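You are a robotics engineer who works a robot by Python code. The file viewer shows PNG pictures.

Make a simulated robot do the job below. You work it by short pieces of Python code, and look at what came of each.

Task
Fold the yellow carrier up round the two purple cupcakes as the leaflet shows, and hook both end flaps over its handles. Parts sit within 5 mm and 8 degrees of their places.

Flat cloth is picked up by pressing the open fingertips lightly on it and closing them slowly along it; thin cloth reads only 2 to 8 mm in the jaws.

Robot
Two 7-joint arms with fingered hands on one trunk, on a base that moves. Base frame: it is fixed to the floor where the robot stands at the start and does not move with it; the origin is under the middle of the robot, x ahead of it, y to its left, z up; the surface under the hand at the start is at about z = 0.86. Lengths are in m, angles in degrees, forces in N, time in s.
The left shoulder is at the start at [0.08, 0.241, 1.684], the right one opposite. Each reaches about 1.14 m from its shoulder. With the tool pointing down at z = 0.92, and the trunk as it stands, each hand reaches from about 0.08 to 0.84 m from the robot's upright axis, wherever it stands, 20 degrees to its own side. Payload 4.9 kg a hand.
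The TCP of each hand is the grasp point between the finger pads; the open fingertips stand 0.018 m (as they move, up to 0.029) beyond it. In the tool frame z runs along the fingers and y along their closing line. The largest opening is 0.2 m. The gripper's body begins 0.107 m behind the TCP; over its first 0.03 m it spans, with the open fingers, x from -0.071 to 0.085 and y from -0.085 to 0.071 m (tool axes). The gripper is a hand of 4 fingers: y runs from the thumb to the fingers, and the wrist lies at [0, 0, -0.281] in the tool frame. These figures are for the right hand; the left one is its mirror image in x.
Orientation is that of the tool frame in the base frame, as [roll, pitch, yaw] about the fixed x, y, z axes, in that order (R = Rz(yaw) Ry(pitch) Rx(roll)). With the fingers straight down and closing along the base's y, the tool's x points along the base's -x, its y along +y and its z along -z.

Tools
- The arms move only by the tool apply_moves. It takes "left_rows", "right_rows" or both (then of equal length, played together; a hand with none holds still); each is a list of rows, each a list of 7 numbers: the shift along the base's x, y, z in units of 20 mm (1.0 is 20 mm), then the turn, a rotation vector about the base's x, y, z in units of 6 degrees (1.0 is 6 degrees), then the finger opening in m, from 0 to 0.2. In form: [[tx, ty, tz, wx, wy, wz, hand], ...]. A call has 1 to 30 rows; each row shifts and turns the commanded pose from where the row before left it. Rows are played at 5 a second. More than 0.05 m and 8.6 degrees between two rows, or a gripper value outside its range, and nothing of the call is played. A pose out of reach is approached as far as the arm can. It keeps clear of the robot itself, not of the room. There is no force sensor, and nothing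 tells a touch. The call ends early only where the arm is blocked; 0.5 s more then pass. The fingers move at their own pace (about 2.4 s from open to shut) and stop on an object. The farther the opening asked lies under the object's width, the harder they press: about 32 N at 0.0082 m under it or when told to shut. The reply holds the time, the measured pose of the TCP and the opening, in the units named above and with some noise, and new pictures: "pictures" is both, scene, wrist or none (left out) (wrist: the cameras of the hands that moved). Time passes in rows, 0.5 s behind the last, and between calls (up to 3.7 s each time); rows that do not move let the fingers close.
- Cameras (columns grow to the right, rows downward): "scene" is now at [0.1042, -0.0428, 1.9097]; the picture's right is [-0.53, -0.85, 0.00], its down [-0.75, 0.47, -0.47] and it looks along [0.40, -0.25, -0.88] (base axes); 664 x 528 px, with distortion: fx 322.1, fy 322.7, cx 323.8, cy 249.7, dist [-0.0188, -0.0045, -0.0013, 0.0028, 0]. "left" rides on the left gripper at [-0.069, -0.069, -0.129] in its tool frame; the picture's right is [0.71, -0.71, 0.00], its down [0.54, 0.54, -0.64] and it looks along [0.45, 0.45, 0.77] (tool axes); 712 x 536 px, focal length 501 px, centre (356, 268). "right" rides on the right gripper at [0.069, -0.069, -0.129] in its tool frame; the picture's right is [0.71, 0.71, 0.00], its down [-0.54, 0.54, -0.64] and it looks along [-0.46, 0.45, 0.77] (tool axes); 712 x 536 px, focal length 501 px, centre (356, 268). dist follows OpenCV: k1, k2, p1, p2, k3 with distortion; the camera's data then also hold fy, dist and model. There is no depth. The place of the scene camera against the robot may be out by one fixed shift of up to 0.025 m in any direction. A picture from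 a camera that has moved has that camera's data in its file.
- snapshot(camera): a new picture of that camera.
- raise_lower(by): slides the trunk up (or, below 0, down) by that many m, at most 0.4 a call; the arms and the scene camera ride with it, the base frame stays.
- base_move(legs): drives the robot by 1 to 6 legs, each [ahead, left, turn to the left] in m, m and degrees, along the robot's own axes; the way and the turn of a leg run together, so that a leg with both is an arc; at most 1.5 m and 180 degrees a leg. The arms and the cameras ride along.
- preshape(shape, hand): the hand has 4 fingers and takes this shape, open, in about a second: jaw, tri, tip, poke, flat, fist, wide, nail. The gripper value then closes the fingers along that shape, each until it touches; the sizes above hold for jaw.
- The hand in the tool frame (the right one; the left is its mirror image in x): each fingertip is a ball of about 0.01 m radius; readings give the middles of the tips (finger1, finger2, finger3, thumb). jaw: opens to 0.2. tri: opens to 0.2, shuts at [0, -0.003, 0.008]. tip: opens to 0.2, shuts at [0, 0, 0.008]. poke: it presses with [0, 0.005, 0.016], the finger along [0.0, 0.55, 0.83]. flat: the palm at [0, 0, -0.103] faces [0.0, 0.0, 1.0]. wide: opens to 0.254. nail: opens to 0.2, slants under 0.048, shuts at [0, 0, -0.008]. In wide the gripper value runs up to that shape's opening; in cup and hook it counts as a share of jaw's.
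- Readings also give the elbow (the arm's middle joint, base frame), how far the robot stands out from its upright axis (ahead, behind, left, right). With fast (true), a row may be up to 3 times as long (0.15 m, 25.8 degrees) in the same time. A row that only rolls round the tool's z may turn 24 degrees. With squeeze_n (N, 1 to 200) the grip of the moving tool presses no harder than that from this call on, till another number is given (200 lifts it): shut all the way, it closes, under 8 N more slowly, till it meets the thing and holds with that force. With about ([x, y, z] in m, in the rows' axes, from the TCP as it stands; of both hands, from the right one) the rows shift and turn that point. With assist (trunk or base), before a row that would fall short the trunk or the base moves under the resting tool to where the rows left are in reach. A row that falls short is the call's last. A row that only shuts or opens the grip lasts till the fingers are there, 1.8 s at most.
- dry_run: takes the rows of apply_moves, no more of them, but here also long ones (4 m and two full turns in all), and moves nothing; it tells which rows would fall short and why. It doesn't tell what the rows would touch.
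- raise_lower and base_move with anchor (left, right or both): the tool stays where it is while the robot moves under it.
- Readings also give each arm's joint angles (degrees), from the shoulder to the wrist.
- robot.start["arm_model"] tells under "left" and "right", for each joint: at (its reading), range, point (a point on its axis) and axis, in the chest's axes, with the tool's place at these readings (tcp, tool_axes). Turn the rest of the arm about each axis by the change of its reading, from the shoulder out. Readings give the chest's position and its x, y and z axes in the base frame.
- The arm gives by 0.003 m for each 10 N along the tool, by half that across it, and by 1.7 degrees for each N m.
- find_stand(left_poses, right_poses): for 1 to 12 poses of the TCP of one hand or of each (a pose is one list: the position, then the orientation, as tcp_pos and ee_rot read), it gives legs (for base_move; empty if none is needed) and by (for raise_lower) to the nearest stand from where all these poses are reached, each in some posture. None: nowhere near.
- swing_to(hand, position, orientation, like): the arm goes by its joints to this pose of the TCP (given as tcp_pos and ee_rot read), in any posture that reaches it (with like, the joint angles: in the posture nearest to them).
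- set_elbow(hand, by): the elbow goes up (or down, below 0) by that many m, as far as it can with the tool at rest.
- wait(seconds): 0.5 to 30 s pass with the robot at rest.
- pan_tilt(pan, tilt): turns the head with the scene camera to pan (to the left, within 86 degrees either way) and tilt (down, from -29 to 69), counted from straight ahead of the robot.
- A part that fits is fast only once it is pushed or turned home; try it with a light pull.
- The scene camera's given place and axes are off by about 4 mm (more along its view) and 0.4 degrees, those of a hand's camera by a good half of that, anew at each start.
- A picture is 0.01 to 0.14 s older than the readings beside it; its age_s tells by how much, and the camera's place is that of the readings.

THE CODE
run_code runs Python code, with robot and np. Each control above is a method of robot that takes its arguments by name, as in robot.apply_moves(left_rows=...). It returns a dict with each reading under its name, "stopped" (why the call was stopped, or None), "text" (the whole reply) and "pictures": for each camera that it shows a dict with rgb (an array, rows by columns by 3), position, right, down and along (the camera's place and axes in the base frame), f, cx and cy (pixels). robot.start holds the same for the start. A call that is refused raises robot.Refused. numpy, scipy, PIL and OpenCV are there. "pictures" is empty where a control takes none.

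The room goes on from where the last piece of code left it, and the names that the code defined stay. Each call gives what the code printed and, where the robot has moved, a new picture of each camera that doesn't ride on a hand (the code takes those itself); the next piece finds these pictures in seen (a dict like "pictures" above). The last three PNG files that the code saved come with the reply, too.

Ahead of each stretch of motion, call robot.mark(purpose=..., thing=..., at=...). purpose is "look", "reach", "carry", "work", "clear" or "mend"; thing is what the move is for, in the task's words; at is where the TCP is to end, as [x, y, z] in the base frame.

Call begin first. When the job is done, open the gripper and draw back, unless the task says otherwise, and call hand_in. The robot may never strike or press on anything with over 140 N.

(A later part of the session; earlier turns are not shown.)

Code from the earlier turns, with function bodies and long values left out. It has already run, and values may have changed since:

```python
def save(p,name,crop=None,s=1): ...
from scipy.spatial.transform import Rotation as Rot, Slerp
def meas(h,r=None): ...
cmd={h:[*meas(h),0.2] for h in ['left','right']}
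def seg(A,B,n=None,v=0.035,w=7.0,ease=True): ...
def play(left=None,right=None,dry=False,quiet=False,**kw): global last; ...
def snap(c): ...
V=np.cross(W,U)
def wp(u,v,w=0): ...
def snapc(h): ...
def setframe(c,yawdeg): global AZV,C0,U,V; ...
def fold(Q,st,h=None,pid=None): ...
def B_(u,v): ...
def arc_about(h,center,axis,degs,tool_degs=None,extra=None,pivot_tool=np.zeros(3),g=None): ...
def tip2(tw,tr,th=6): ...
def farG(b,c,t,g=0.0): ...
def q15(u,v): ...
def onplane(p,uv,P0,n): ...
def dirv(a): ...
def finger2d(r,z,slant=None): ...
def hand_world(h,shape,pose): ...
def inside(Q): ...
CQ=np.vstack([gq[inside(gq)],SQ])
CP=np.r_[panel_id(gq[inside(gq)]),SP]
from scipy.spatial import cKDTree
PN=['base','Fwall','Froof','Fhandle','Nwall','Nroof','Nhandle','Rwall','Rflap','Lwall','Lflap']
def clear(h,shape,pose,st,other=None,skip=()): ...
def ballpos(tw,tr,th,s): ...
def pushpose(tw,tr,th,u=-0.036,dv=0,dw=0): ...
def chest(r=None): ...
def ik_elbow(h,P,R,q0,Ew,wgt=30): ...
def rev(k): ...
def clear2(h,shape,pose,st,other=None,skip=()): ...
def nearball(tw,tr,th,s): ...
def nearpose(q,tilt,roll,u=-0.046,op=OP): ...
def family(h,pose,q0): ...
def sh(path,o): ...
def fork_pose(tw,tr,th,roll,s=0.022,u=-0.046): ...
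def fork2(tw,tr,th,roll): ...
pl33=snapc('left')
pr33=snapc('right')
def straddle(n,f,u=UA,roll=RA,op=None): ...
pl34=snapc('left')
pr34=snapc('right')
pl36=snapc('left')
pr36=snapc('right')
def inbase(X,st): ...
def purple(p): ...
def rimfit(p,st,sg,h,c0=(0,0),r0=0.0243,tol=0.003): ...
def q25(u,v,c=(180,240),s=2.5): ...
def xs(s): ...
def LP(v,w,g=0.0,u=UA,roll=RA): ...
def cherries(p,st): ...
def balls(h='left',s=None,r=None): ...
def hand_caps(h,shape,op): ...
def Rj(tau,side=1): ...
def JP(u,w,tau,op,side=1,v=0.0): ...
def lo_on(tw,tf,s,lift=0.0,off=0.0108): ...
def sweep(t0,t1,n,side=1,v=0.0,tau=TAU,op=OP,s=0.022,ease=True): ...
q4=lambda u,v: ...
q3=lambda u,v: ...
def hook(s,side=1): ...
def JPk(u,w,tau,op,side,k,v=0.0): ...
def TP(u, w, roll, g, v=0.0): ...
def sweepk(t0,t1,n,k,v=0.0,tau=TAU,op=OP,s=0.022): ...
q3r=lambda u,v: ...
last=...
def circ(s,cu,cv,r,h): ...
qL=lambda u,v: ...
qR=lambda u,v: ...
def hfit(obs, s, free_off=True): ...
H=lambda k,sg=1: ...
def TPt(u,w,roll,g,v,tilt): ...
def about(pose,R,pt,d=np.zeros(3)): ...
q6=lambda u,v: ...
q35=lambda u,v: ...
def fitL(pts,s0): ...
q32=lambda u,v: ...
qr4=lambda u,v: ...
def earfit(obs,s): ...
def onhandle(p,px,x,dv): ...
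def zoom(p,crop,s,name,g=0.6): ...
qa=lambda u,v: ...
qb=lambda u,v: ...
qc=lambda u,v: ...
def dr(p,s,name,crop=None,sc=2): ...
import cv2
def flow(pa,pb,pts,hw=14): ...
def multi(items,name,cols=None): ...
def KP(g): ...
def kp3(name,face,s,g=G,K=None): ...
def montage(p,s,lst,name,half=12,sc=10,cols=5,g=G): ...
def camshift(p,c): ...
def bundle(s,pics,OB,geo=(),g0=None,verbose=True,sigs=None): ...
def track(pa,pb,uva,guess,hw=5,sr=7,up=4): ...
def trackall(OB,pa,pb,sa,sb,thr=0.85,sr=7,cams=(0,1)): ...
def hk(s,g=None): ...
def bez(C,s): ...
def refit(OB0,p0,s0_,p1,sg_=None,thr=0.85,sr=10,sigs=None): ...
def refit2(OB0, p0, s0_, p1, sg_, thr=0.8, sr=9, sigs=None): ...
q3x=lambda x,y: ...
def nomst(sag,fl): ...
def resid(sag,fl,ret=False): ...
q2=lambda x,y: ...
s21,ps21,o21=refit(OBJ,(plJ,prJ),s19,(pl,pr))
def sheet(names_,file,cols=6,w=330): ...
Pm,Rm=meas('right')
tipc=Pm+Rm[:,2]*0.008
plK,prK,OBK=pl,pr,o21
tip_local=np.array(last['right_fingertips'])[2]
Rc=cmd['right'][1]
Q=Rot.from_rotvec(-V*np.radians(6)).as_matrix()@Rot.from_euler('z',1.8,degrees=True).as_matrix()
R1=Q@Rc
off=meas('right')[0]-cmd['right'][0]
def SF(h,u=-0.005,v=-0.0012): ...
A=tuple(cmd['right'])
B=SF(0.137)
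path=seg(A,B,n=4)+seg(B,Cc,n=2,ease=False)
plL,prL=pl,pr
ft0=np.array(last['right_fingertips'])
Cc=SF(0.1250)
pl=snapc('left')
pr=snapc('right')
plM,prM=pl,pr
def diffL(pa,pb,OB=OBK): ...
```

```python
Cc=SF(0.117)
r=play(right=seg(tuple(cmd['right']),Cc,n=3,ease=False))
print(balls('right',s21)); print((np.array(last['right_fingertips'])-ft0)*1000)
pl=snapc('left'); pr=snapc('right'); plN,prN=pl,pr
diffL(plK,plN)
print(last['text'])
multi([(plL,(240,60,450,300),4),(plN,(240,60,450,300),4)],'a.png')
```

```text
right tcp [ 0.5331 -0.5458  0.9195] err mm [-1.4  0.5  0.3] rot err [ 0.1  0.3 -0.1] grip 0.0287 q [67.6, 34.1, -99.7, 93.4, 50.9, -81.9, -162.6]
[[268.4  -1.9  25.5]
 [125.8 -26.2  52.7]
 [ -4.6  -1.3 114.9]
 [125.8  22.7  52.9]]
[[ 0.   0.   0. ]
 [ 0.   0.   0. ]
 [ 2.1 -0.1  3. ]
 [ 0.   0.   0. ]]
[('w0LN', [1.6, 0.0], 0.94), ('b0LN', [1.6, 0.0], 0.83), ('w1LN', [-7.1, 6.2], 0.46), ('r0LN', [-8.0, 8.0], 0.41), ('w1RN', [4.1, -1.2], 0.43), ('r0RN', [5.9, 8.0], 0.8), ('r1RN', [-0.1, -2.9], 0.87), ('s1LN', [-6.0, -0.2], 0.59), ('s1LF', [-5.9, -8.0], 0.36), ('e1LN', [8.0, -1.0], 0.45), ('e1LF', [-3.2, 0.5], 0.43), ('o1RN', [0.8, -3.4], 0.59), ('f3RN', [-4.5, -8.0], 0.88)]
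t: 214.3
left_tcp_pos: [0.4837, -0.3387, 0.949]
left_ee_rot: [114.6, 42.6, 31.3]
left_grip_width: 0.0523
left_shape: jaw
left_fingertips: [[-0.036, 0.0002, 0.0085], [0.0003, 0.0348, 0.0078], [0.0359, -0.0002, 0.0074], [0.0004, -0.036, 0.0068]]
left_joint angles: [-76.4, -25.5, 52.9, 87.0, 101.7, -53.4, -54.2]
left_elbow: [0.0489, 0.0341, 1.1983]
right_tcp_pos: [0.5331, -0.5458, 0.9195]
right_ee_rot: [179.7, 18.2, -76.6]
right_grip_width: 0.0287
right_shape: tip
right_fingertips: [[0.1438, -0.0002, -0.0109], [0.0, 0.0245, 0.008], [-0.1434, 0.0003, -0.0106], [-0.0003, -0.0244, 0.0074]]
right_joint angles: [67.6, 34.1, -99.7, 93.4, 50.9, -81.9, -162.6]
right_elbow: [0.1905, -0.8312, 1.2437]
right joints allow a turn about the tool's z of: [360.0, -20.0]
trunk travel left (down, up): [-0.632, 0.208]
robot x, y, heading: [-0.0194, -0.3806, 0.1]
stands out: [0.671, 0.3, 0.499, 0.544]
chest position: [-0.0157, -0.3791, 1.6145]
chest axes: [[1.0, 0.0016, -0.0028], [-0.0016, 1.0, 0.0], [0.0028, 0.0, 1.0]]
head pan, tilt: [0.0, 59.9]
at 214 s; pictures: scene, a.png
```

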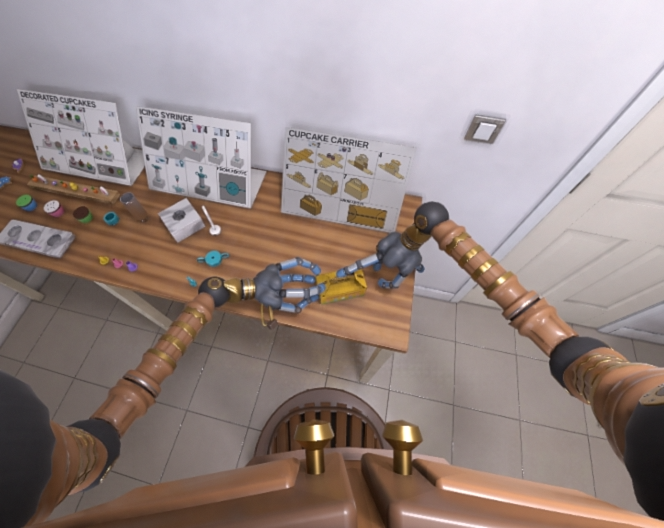

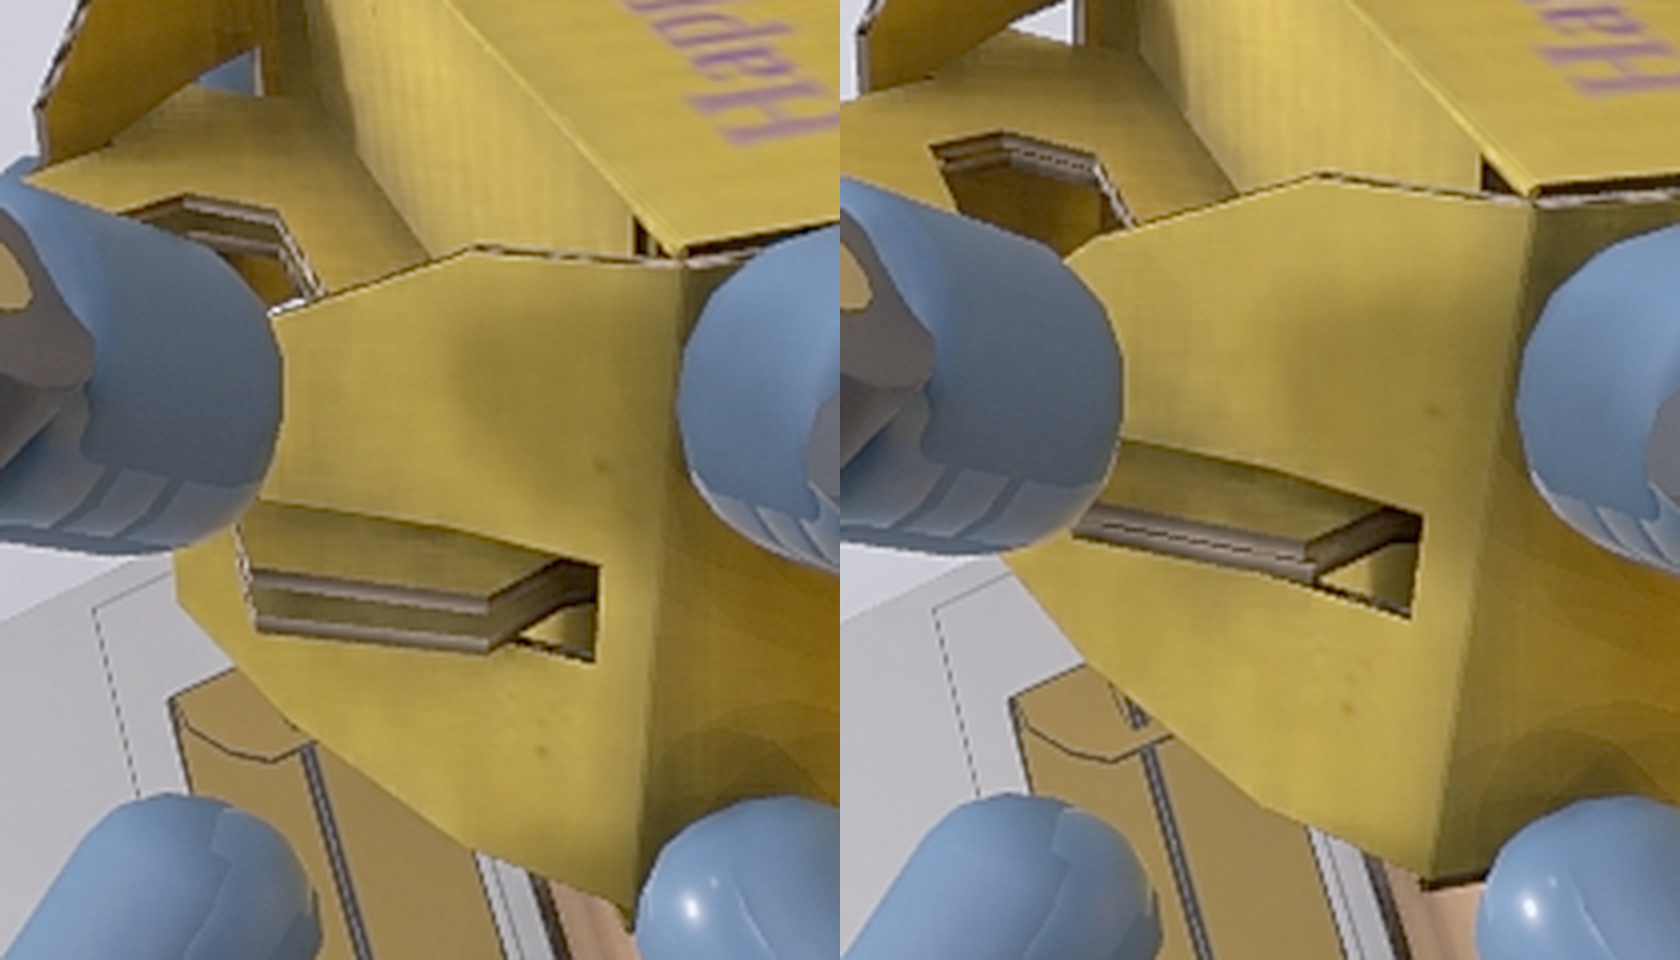

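```python
save(plN,'l.png',s=2); save(prN,'r.png',s=2)
ps=snap('scene'); zoom(ps,(290,240,420,330),8,'s.png')
```

```text
at 214 s; pictures: l.png, r.png, s.png
```

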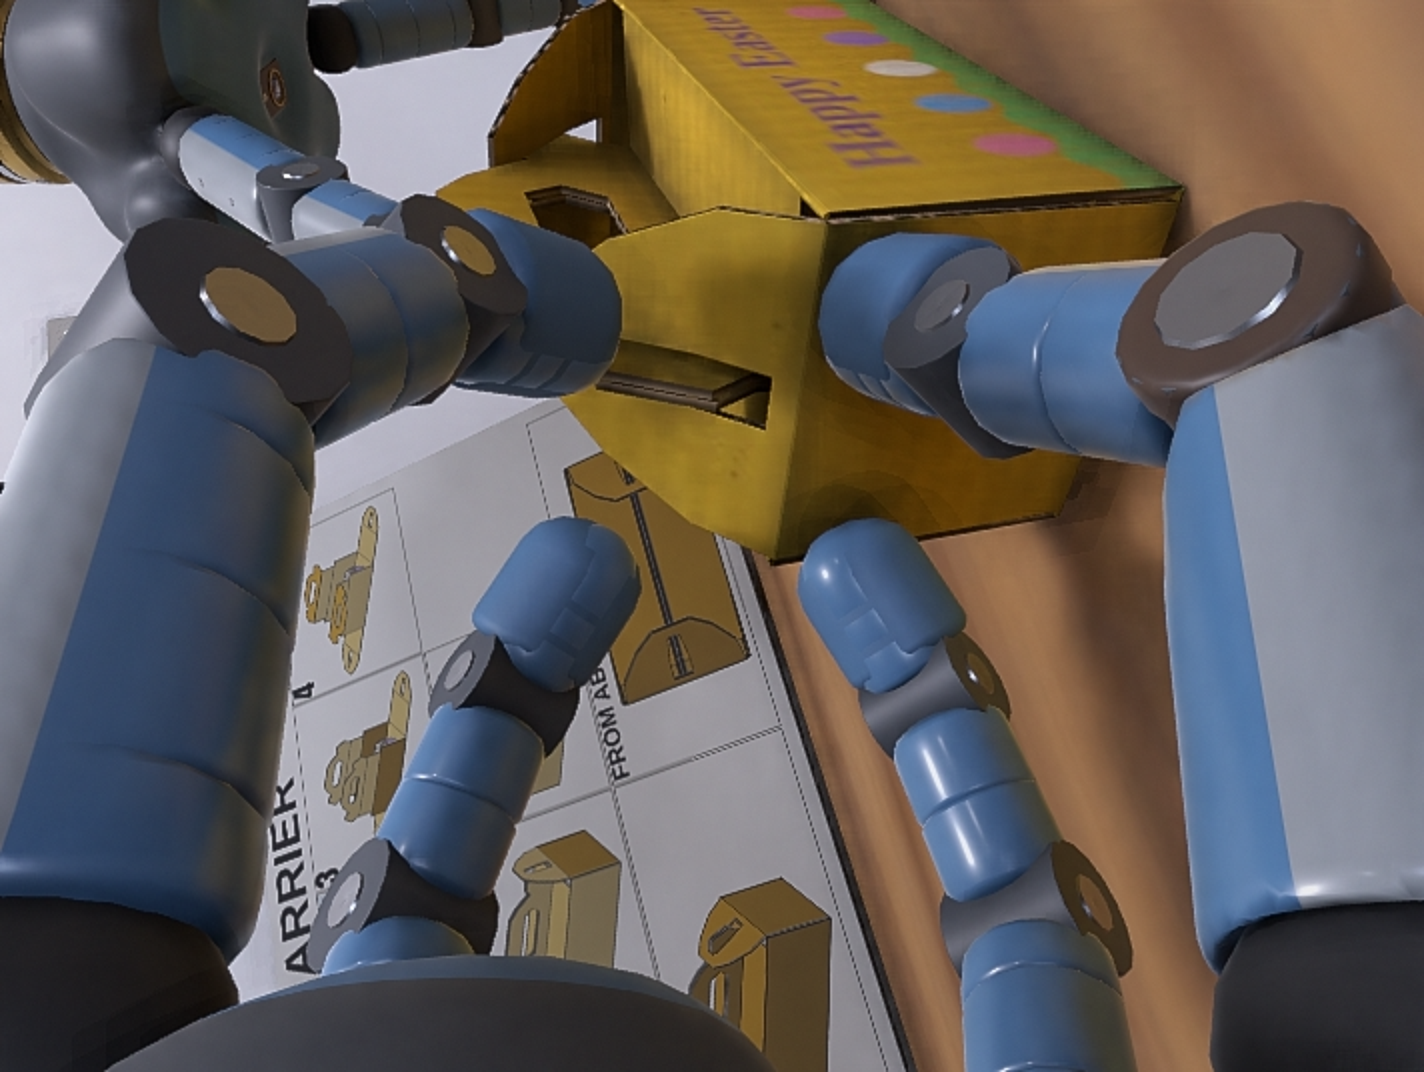

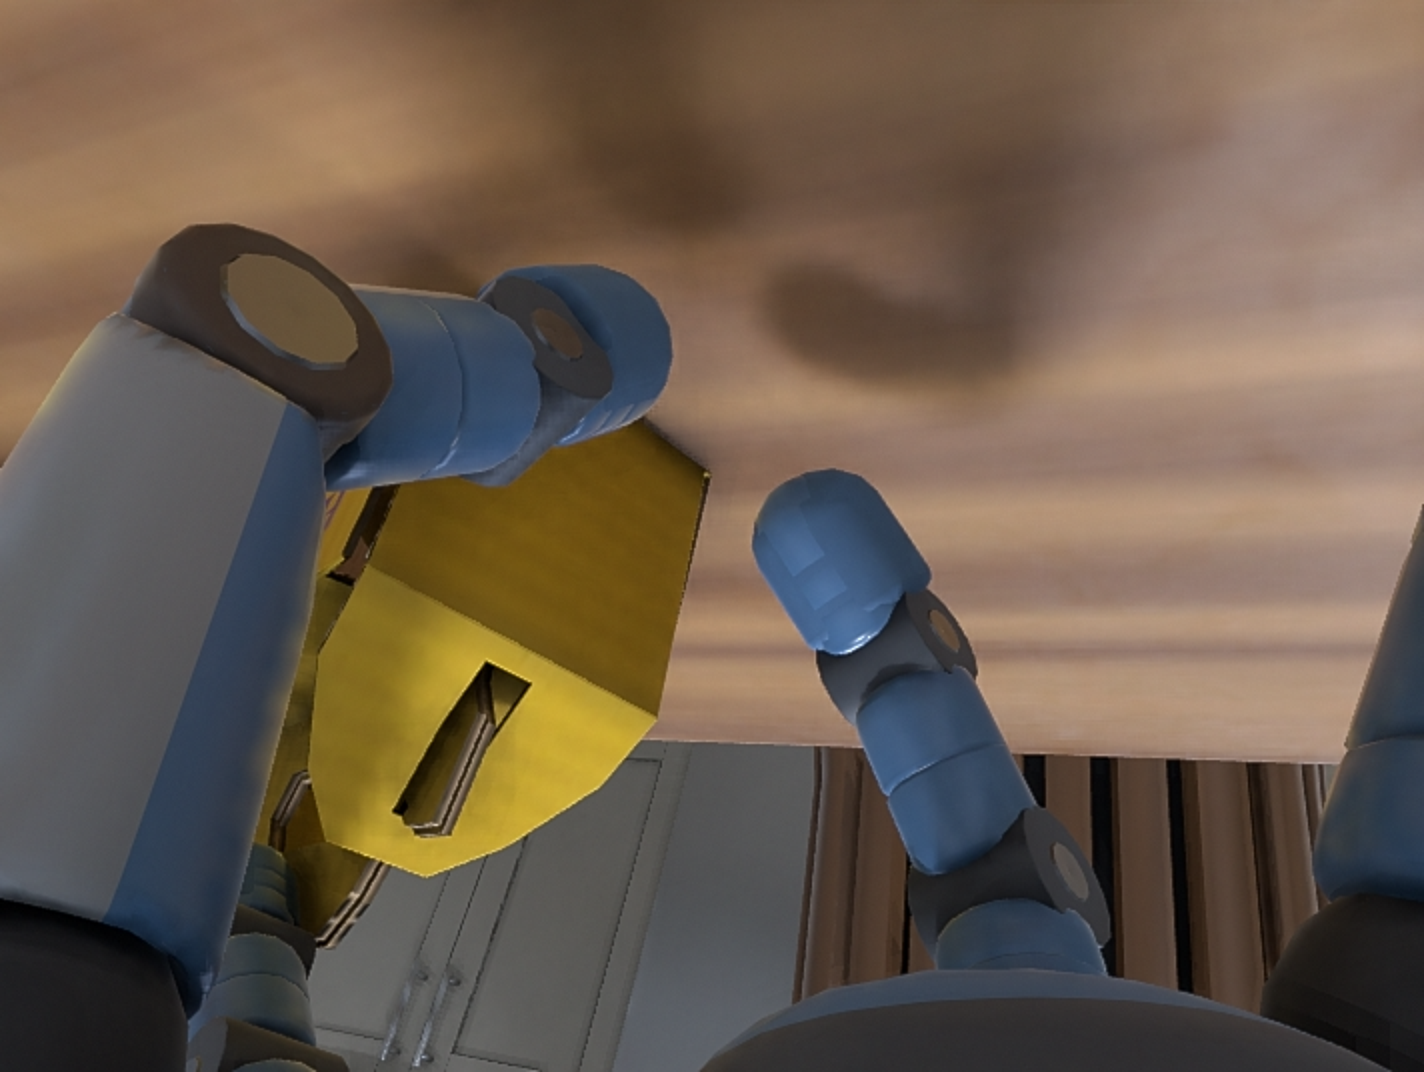

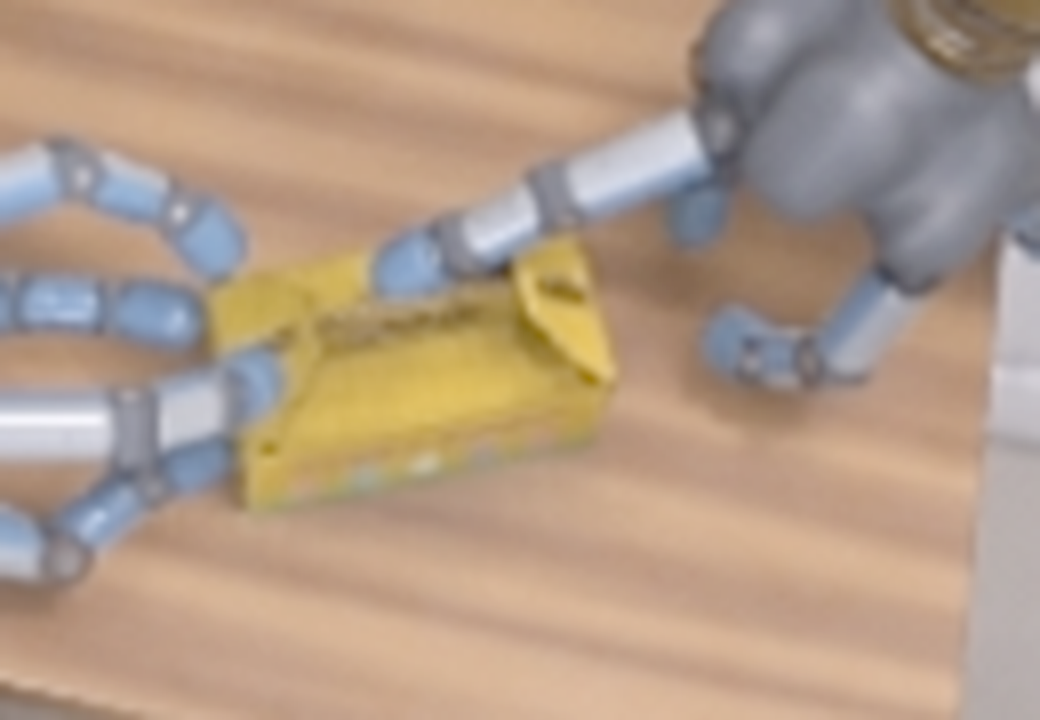

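```python
sg=s21.copy(); sg[4]=4.5; sg[6]=90; 
sg[:3]+=np.array([0,0,0.0028])
for rr in (3.5,4.5,5.5):
    sg[4]=rr
    o=trackall(OBK,(plK,prK),(plN,prN),s21,sg,thr=0.8,sr=10); print(rr,len(o))
sg[4]=4.5
s22,ps22,o22=refit(OBK,(plK,prK),s21,(plN,prN),sg,thr=0.8,sigs={'roll':5,'pitch':1.5,'z':0.004})
dr(ps22[0],s22,'a.png',(220,0,620,300),3); dr(ps22[1],s22,'b.png',(100,180,380,490),3)
```

```text
3.5 17
4.5 18
5.5 17
18 lost ['w1RN', 'e1LF', 'o1RN', 'w0RF', 'e2RN', 'e1RN', 'h2RF', 'h2RN', 'r1LF']
{'x': (0.5016, 0.0014), 'y': (-0.4215, 0.0014), 'z': (0.8613, 0.0012), 'yaw': (-77.3, 0.3), 'roll': (4.3, 0.3), 'pitch': (0.3, 0.3), 'Fw': (89.2, 0.7), 'Fr': (98.4, 0.7), 'Fh': (-93.5, 1.6), 'Nw': (92.0, 0.3), 'Nr': (94.9, 0.7), 'Nh': (-99.6, 1.1), 'Rw': (89.6, 0.9), 'Rf': (42.5, 1.3), 'Lw': (88.2, 0.5), 'Lf': (40.8, 6.4)}
cams [array([-0.4,  0.7,  0.3]), array([ 0.4, -0.6, -0.1])] {}
[('r1RN', [-2.7, -7.4]), ('f1RN', [1.7, -2.4])] rms 1.4741361872245364
crease F,N [ 3.  61.4] [ 0.1 61.8] bar F,N [ -0.3 107.3] [ -2.  107.7] roof sag F,N 7.6 6.9
R hinge [70.6 66.9] [('e3F', np.float64(39.6), np.float64(3.2)), ('h1F', np.float64(58.4), np.float64(-0.7)), ('e3N', np.float64(39.9), np.float64(3.4)), ('h1N', np.float64(58.8), np.float64(-0.4))]
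L hinge [-72.2  66.9] [('e3F', np.float64(40.7), np.float64(-0.2)), ('h1F', np.float64(59.4), np.float64(-5.0)), ('e3N', np.float64(41.0), np.float64(0.1)), ('h1N', np.float64(59.7), np.float64(-4.7))]
at 214 s; pictures: a.png, b.png
```

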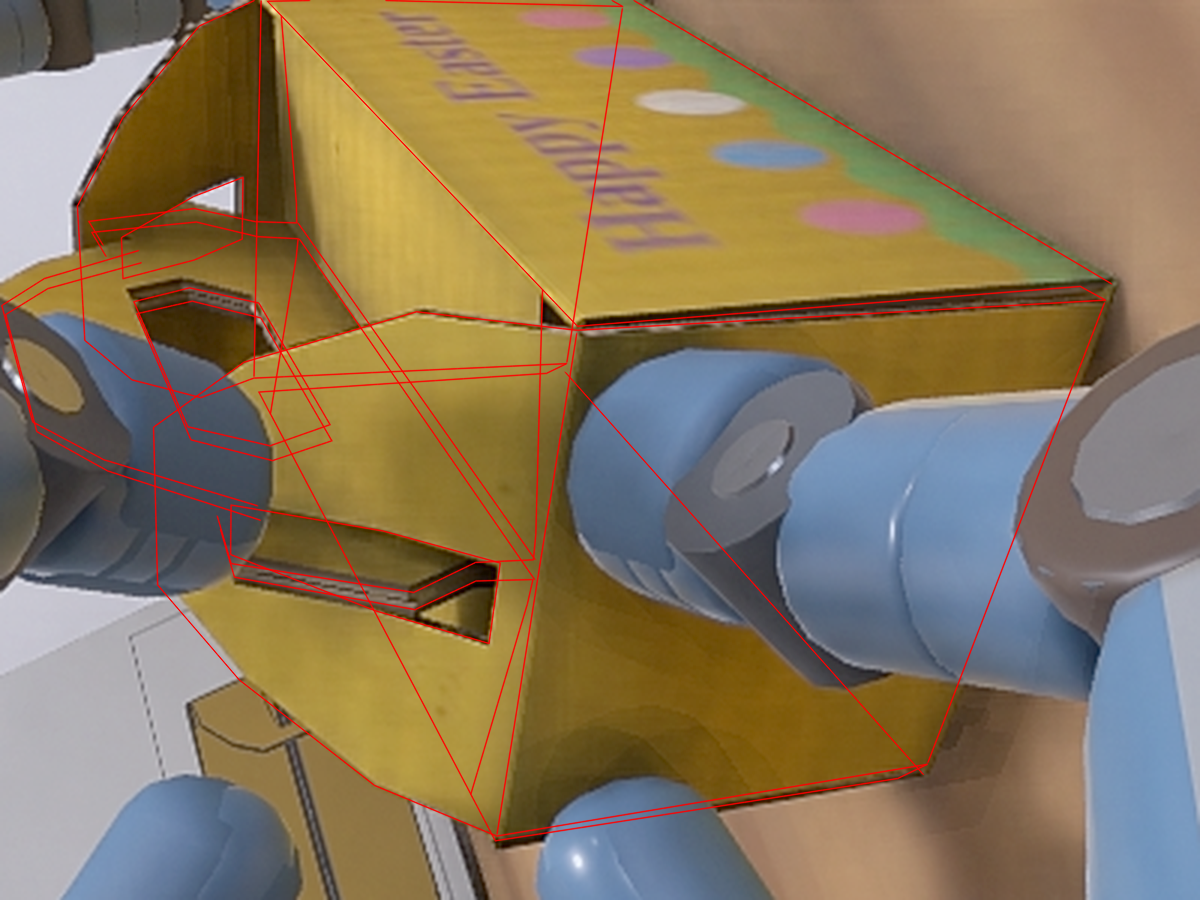

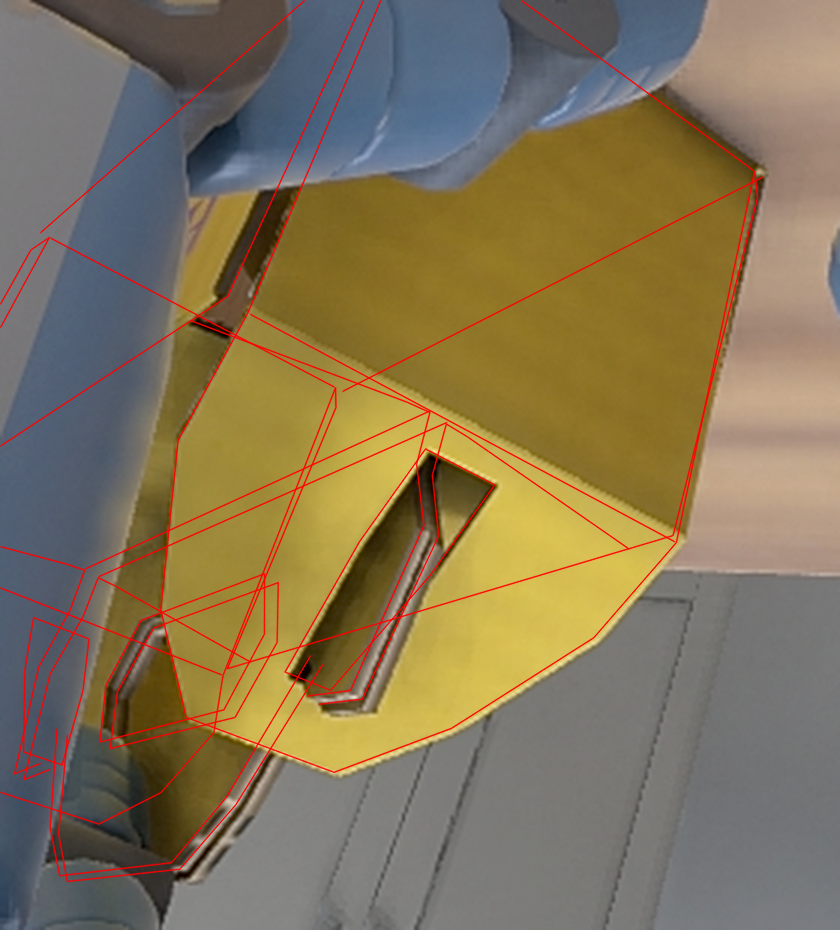

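```python
def cherry(p):
    I=p['rgb'].astype(float); 
    hsv=cv2.cvtColor(p['rgb'],cv2.COLOR_RGB2HSV).astype(int)
    m=((hsv[...,0]>155)|(hsv[...,0]<2))&(hsv[...,1]>70)&(hsv[...,2]>110)
    n,lab,stt,cen=cv2.connectedComponentsWithStats(m.astype(np.uint8))
    return [(cen[i].round(1).tolist(),stt[i,2:].tolist()) for i in range(1,n) if stt[i,4]>60]
for n in ['pl33','pr33','pl34','pr34','pl36','pr36','pl37','pr37','pl26','pr26','pl29','pr29']:
    print(n,cherry(globals()[n]))
multi([(pr36,(260,190,440,340),5),(pl36,(240,10,480,260),3)],'a.png')
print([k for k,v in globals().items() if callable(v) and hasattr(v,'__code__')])
```

```text
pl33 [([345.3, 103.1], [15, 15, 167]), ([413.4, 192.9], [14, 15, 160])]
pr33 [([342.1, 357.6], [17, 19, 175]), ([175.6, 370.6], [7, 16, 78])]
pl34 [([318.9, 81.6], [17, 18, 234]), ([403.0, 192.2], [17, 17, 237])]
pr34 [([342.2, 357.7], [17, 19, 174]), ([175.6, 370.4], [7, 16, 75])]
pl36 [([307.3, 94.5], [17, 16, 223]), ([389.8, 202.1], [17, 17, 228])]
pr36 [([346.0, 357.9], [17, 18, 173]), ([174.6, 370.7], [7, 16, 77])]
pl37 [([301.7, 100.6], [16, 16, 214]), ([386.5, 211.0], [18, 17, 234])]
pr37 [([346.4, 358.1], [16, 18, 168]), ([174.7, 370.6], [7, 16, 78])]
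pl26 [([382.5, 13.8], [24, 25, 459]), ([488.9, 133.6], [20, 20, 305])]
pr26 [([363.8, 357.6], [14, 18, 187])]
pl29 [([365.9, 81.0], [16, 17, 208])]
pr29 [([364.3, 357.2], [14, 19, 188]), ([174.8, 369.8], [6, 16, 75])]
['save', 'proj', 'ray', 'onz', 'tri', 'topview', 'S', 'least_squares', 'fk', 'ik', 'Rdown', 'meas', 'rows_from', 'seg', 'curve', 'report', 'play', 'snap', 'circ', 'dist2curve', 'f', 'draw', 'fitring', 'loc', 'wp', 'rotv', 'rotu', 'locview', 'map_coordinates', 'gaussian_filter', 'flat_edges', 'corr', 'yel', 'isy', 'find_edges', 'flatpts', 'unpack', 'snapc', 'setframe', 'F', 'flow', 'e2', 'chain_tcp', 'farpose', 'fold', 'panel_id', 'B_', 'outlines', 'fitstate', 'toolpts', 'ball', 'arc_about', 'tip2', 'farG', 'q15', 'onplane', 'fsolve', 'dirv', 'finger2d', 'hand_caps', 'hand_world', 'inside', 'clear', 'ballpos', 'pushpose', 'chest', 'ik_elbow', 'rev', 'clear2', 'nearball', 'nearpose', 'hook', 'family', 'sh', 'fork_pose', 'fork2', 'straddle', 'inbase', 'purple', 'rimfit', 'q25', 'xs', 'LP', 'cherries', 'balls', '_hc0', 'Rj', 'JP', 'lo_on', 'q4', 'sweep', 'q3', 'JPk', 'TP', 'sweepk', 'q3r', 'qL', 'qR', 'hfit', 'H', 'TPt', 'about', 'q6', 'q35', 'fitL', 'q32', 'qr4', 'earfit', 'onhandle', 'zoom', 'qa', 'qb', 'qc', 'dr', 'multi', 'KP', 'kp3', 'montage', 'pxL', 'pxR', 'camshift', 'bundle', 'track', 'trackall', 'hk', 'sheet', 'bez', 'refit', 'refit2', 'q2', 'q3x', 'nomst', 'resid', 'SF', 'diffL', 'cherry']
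at 214 s; pictures: a.png
```

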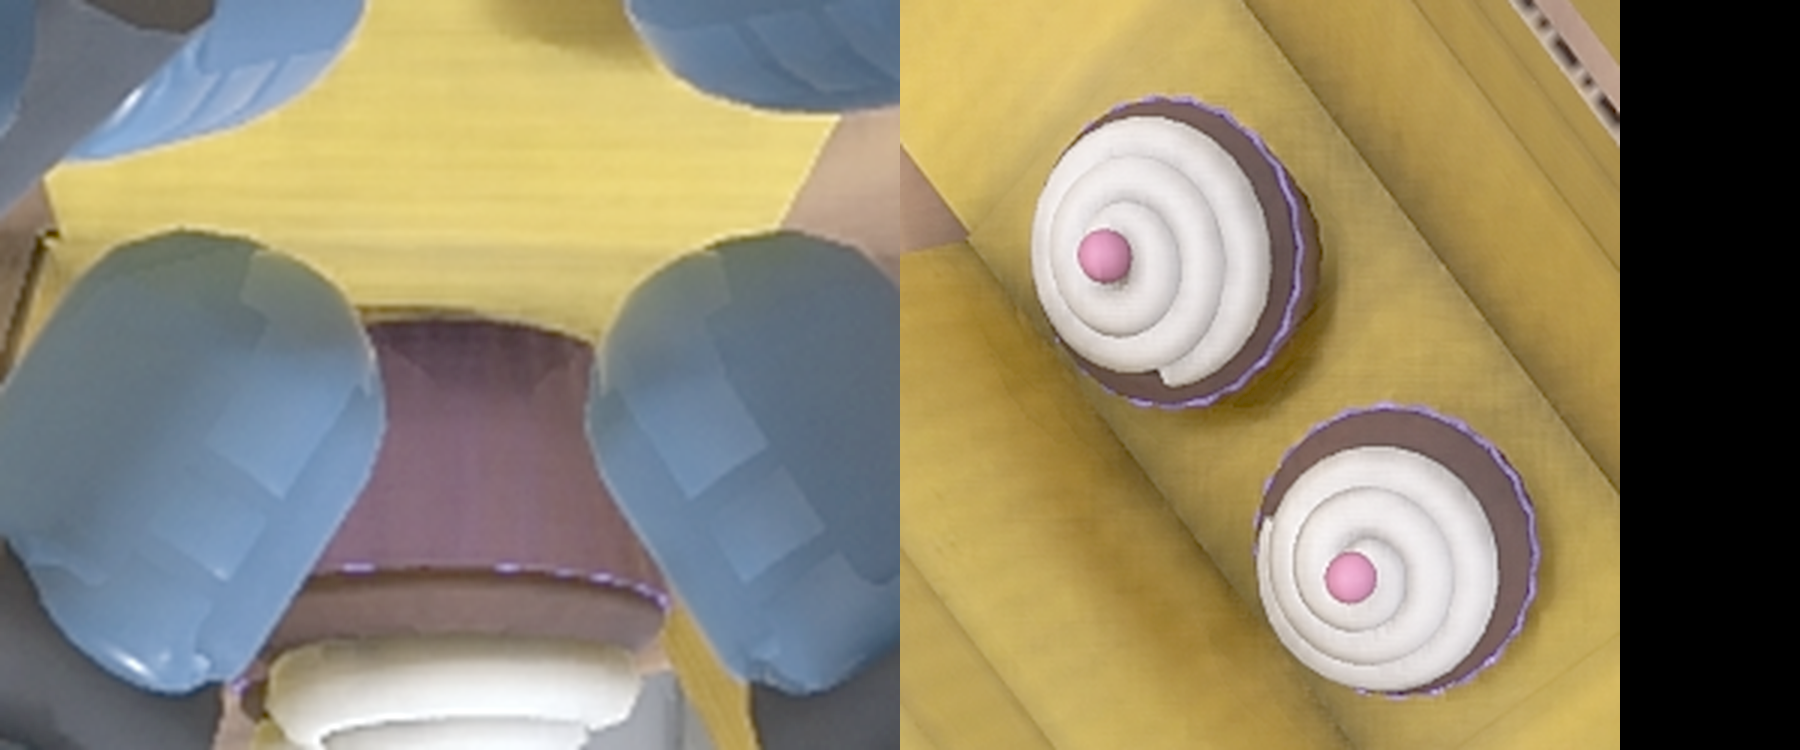

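```python
def tri2(obs):
    A=np.zeros((3,3)); b=np.zeros(3)
    for p,uv in obs:
        o=np.array(p['position']); d=np.array(p['along'])+np.array(p['right'])*(uv[0]-p['cx'])/p['f']+np.array(p['down'])*(uv[1]-p['cy'])/p['f']; d/=np.linalg.norm(d)
        M=np.eye(3)-np.outer(d,d); A+=M; b+=M@o
    return np.linalg.solve(A,b)
for a,b,ua,ub in ((pl34,pr34,(403.0,192.2),(344,354)),(pl36,pr36,(389.8,202.1),(348,354)),(pl33,pr33,(413.4,192.9),(344,354))):
    X=tri2([(a,ua),(b,ub)]); d=np.linalg.norm(X-np.array(a['position'])); print(X,(X[2]-0.8601)*1000,d*17/501/2*1000)
zoom(pr36,(300,310,400,390),10,'a.png')
```

```text
[ 0.5003 -0.3731  0.9071] 46.95889118030794 4.075365817257585
[ 0.4967 -0.3747  0.9071] 46.99297185168294 4.1360261948170844
[ 0.5    -0.3724  0.9071] 47.02106948430851 4.984727252126992
at 214 s; pictures: a.png
```

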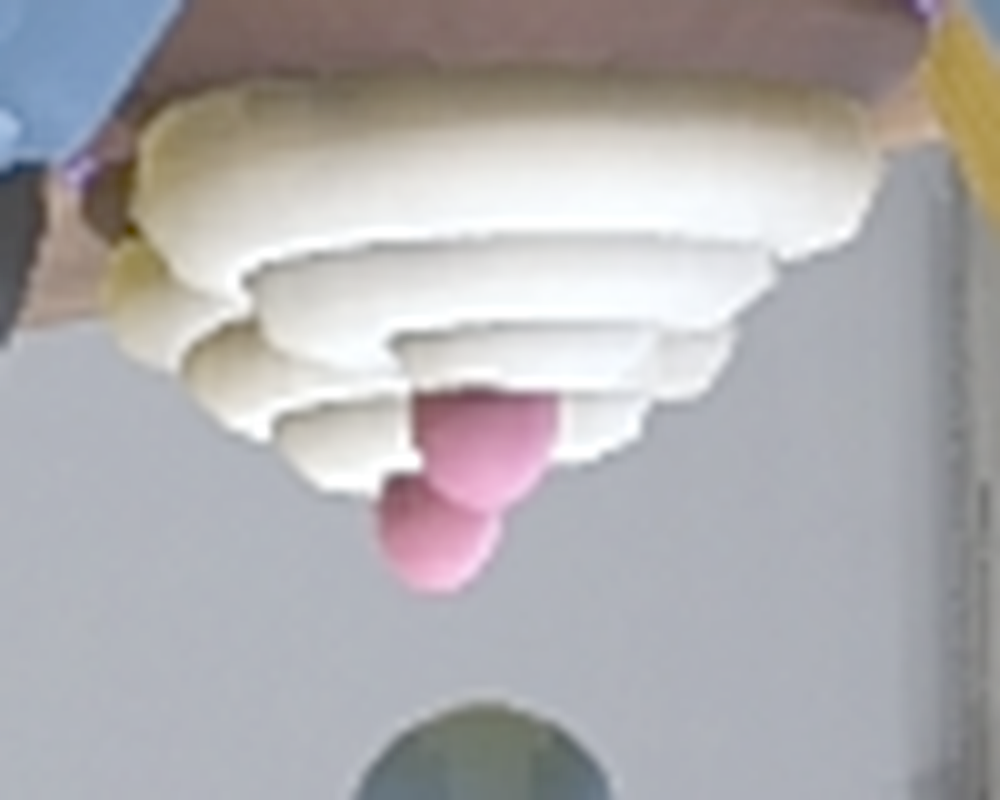

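```python
multi([(globals()[n],(180,230,560,536),2) for n in ['pr28','pr29','pr32','pr33','pr34','pr35','pr36','pr37']],'a.png',cols=3)
multi([(globals()[n],(0,0,712,536),1) for n in ['pl28','pl29','pl32','pl33','pl34','pl35','pl36','pl37']],'b.png',cols=3)
```

```text
at 214 s; pictures: none, as the robot has not moved
```

View /tmp/a.png

```text
The path /tmp/a.png does not exist. Please provide a valid path.
```

```python
import os; print(os.getcwd())
multi([(globals()[n],(180,230,560,536),2) for n in ['pr28','pr29','pr32','pr33','pr34','pr35']],'c.png',cols=3)
multi([(globals()[n],(0,0,712,536),1) for n in ['pl28','pl29','pl32','pl33','pl35','pl36']],'d.png',cols=3)
multi([(globals()[n],(180,230,560,536),2) for n in ['pr36','pr37']],'e.png',cols=2)
```

```text
/workdir/runs/start0
at 214 s; pictures: e.png
```

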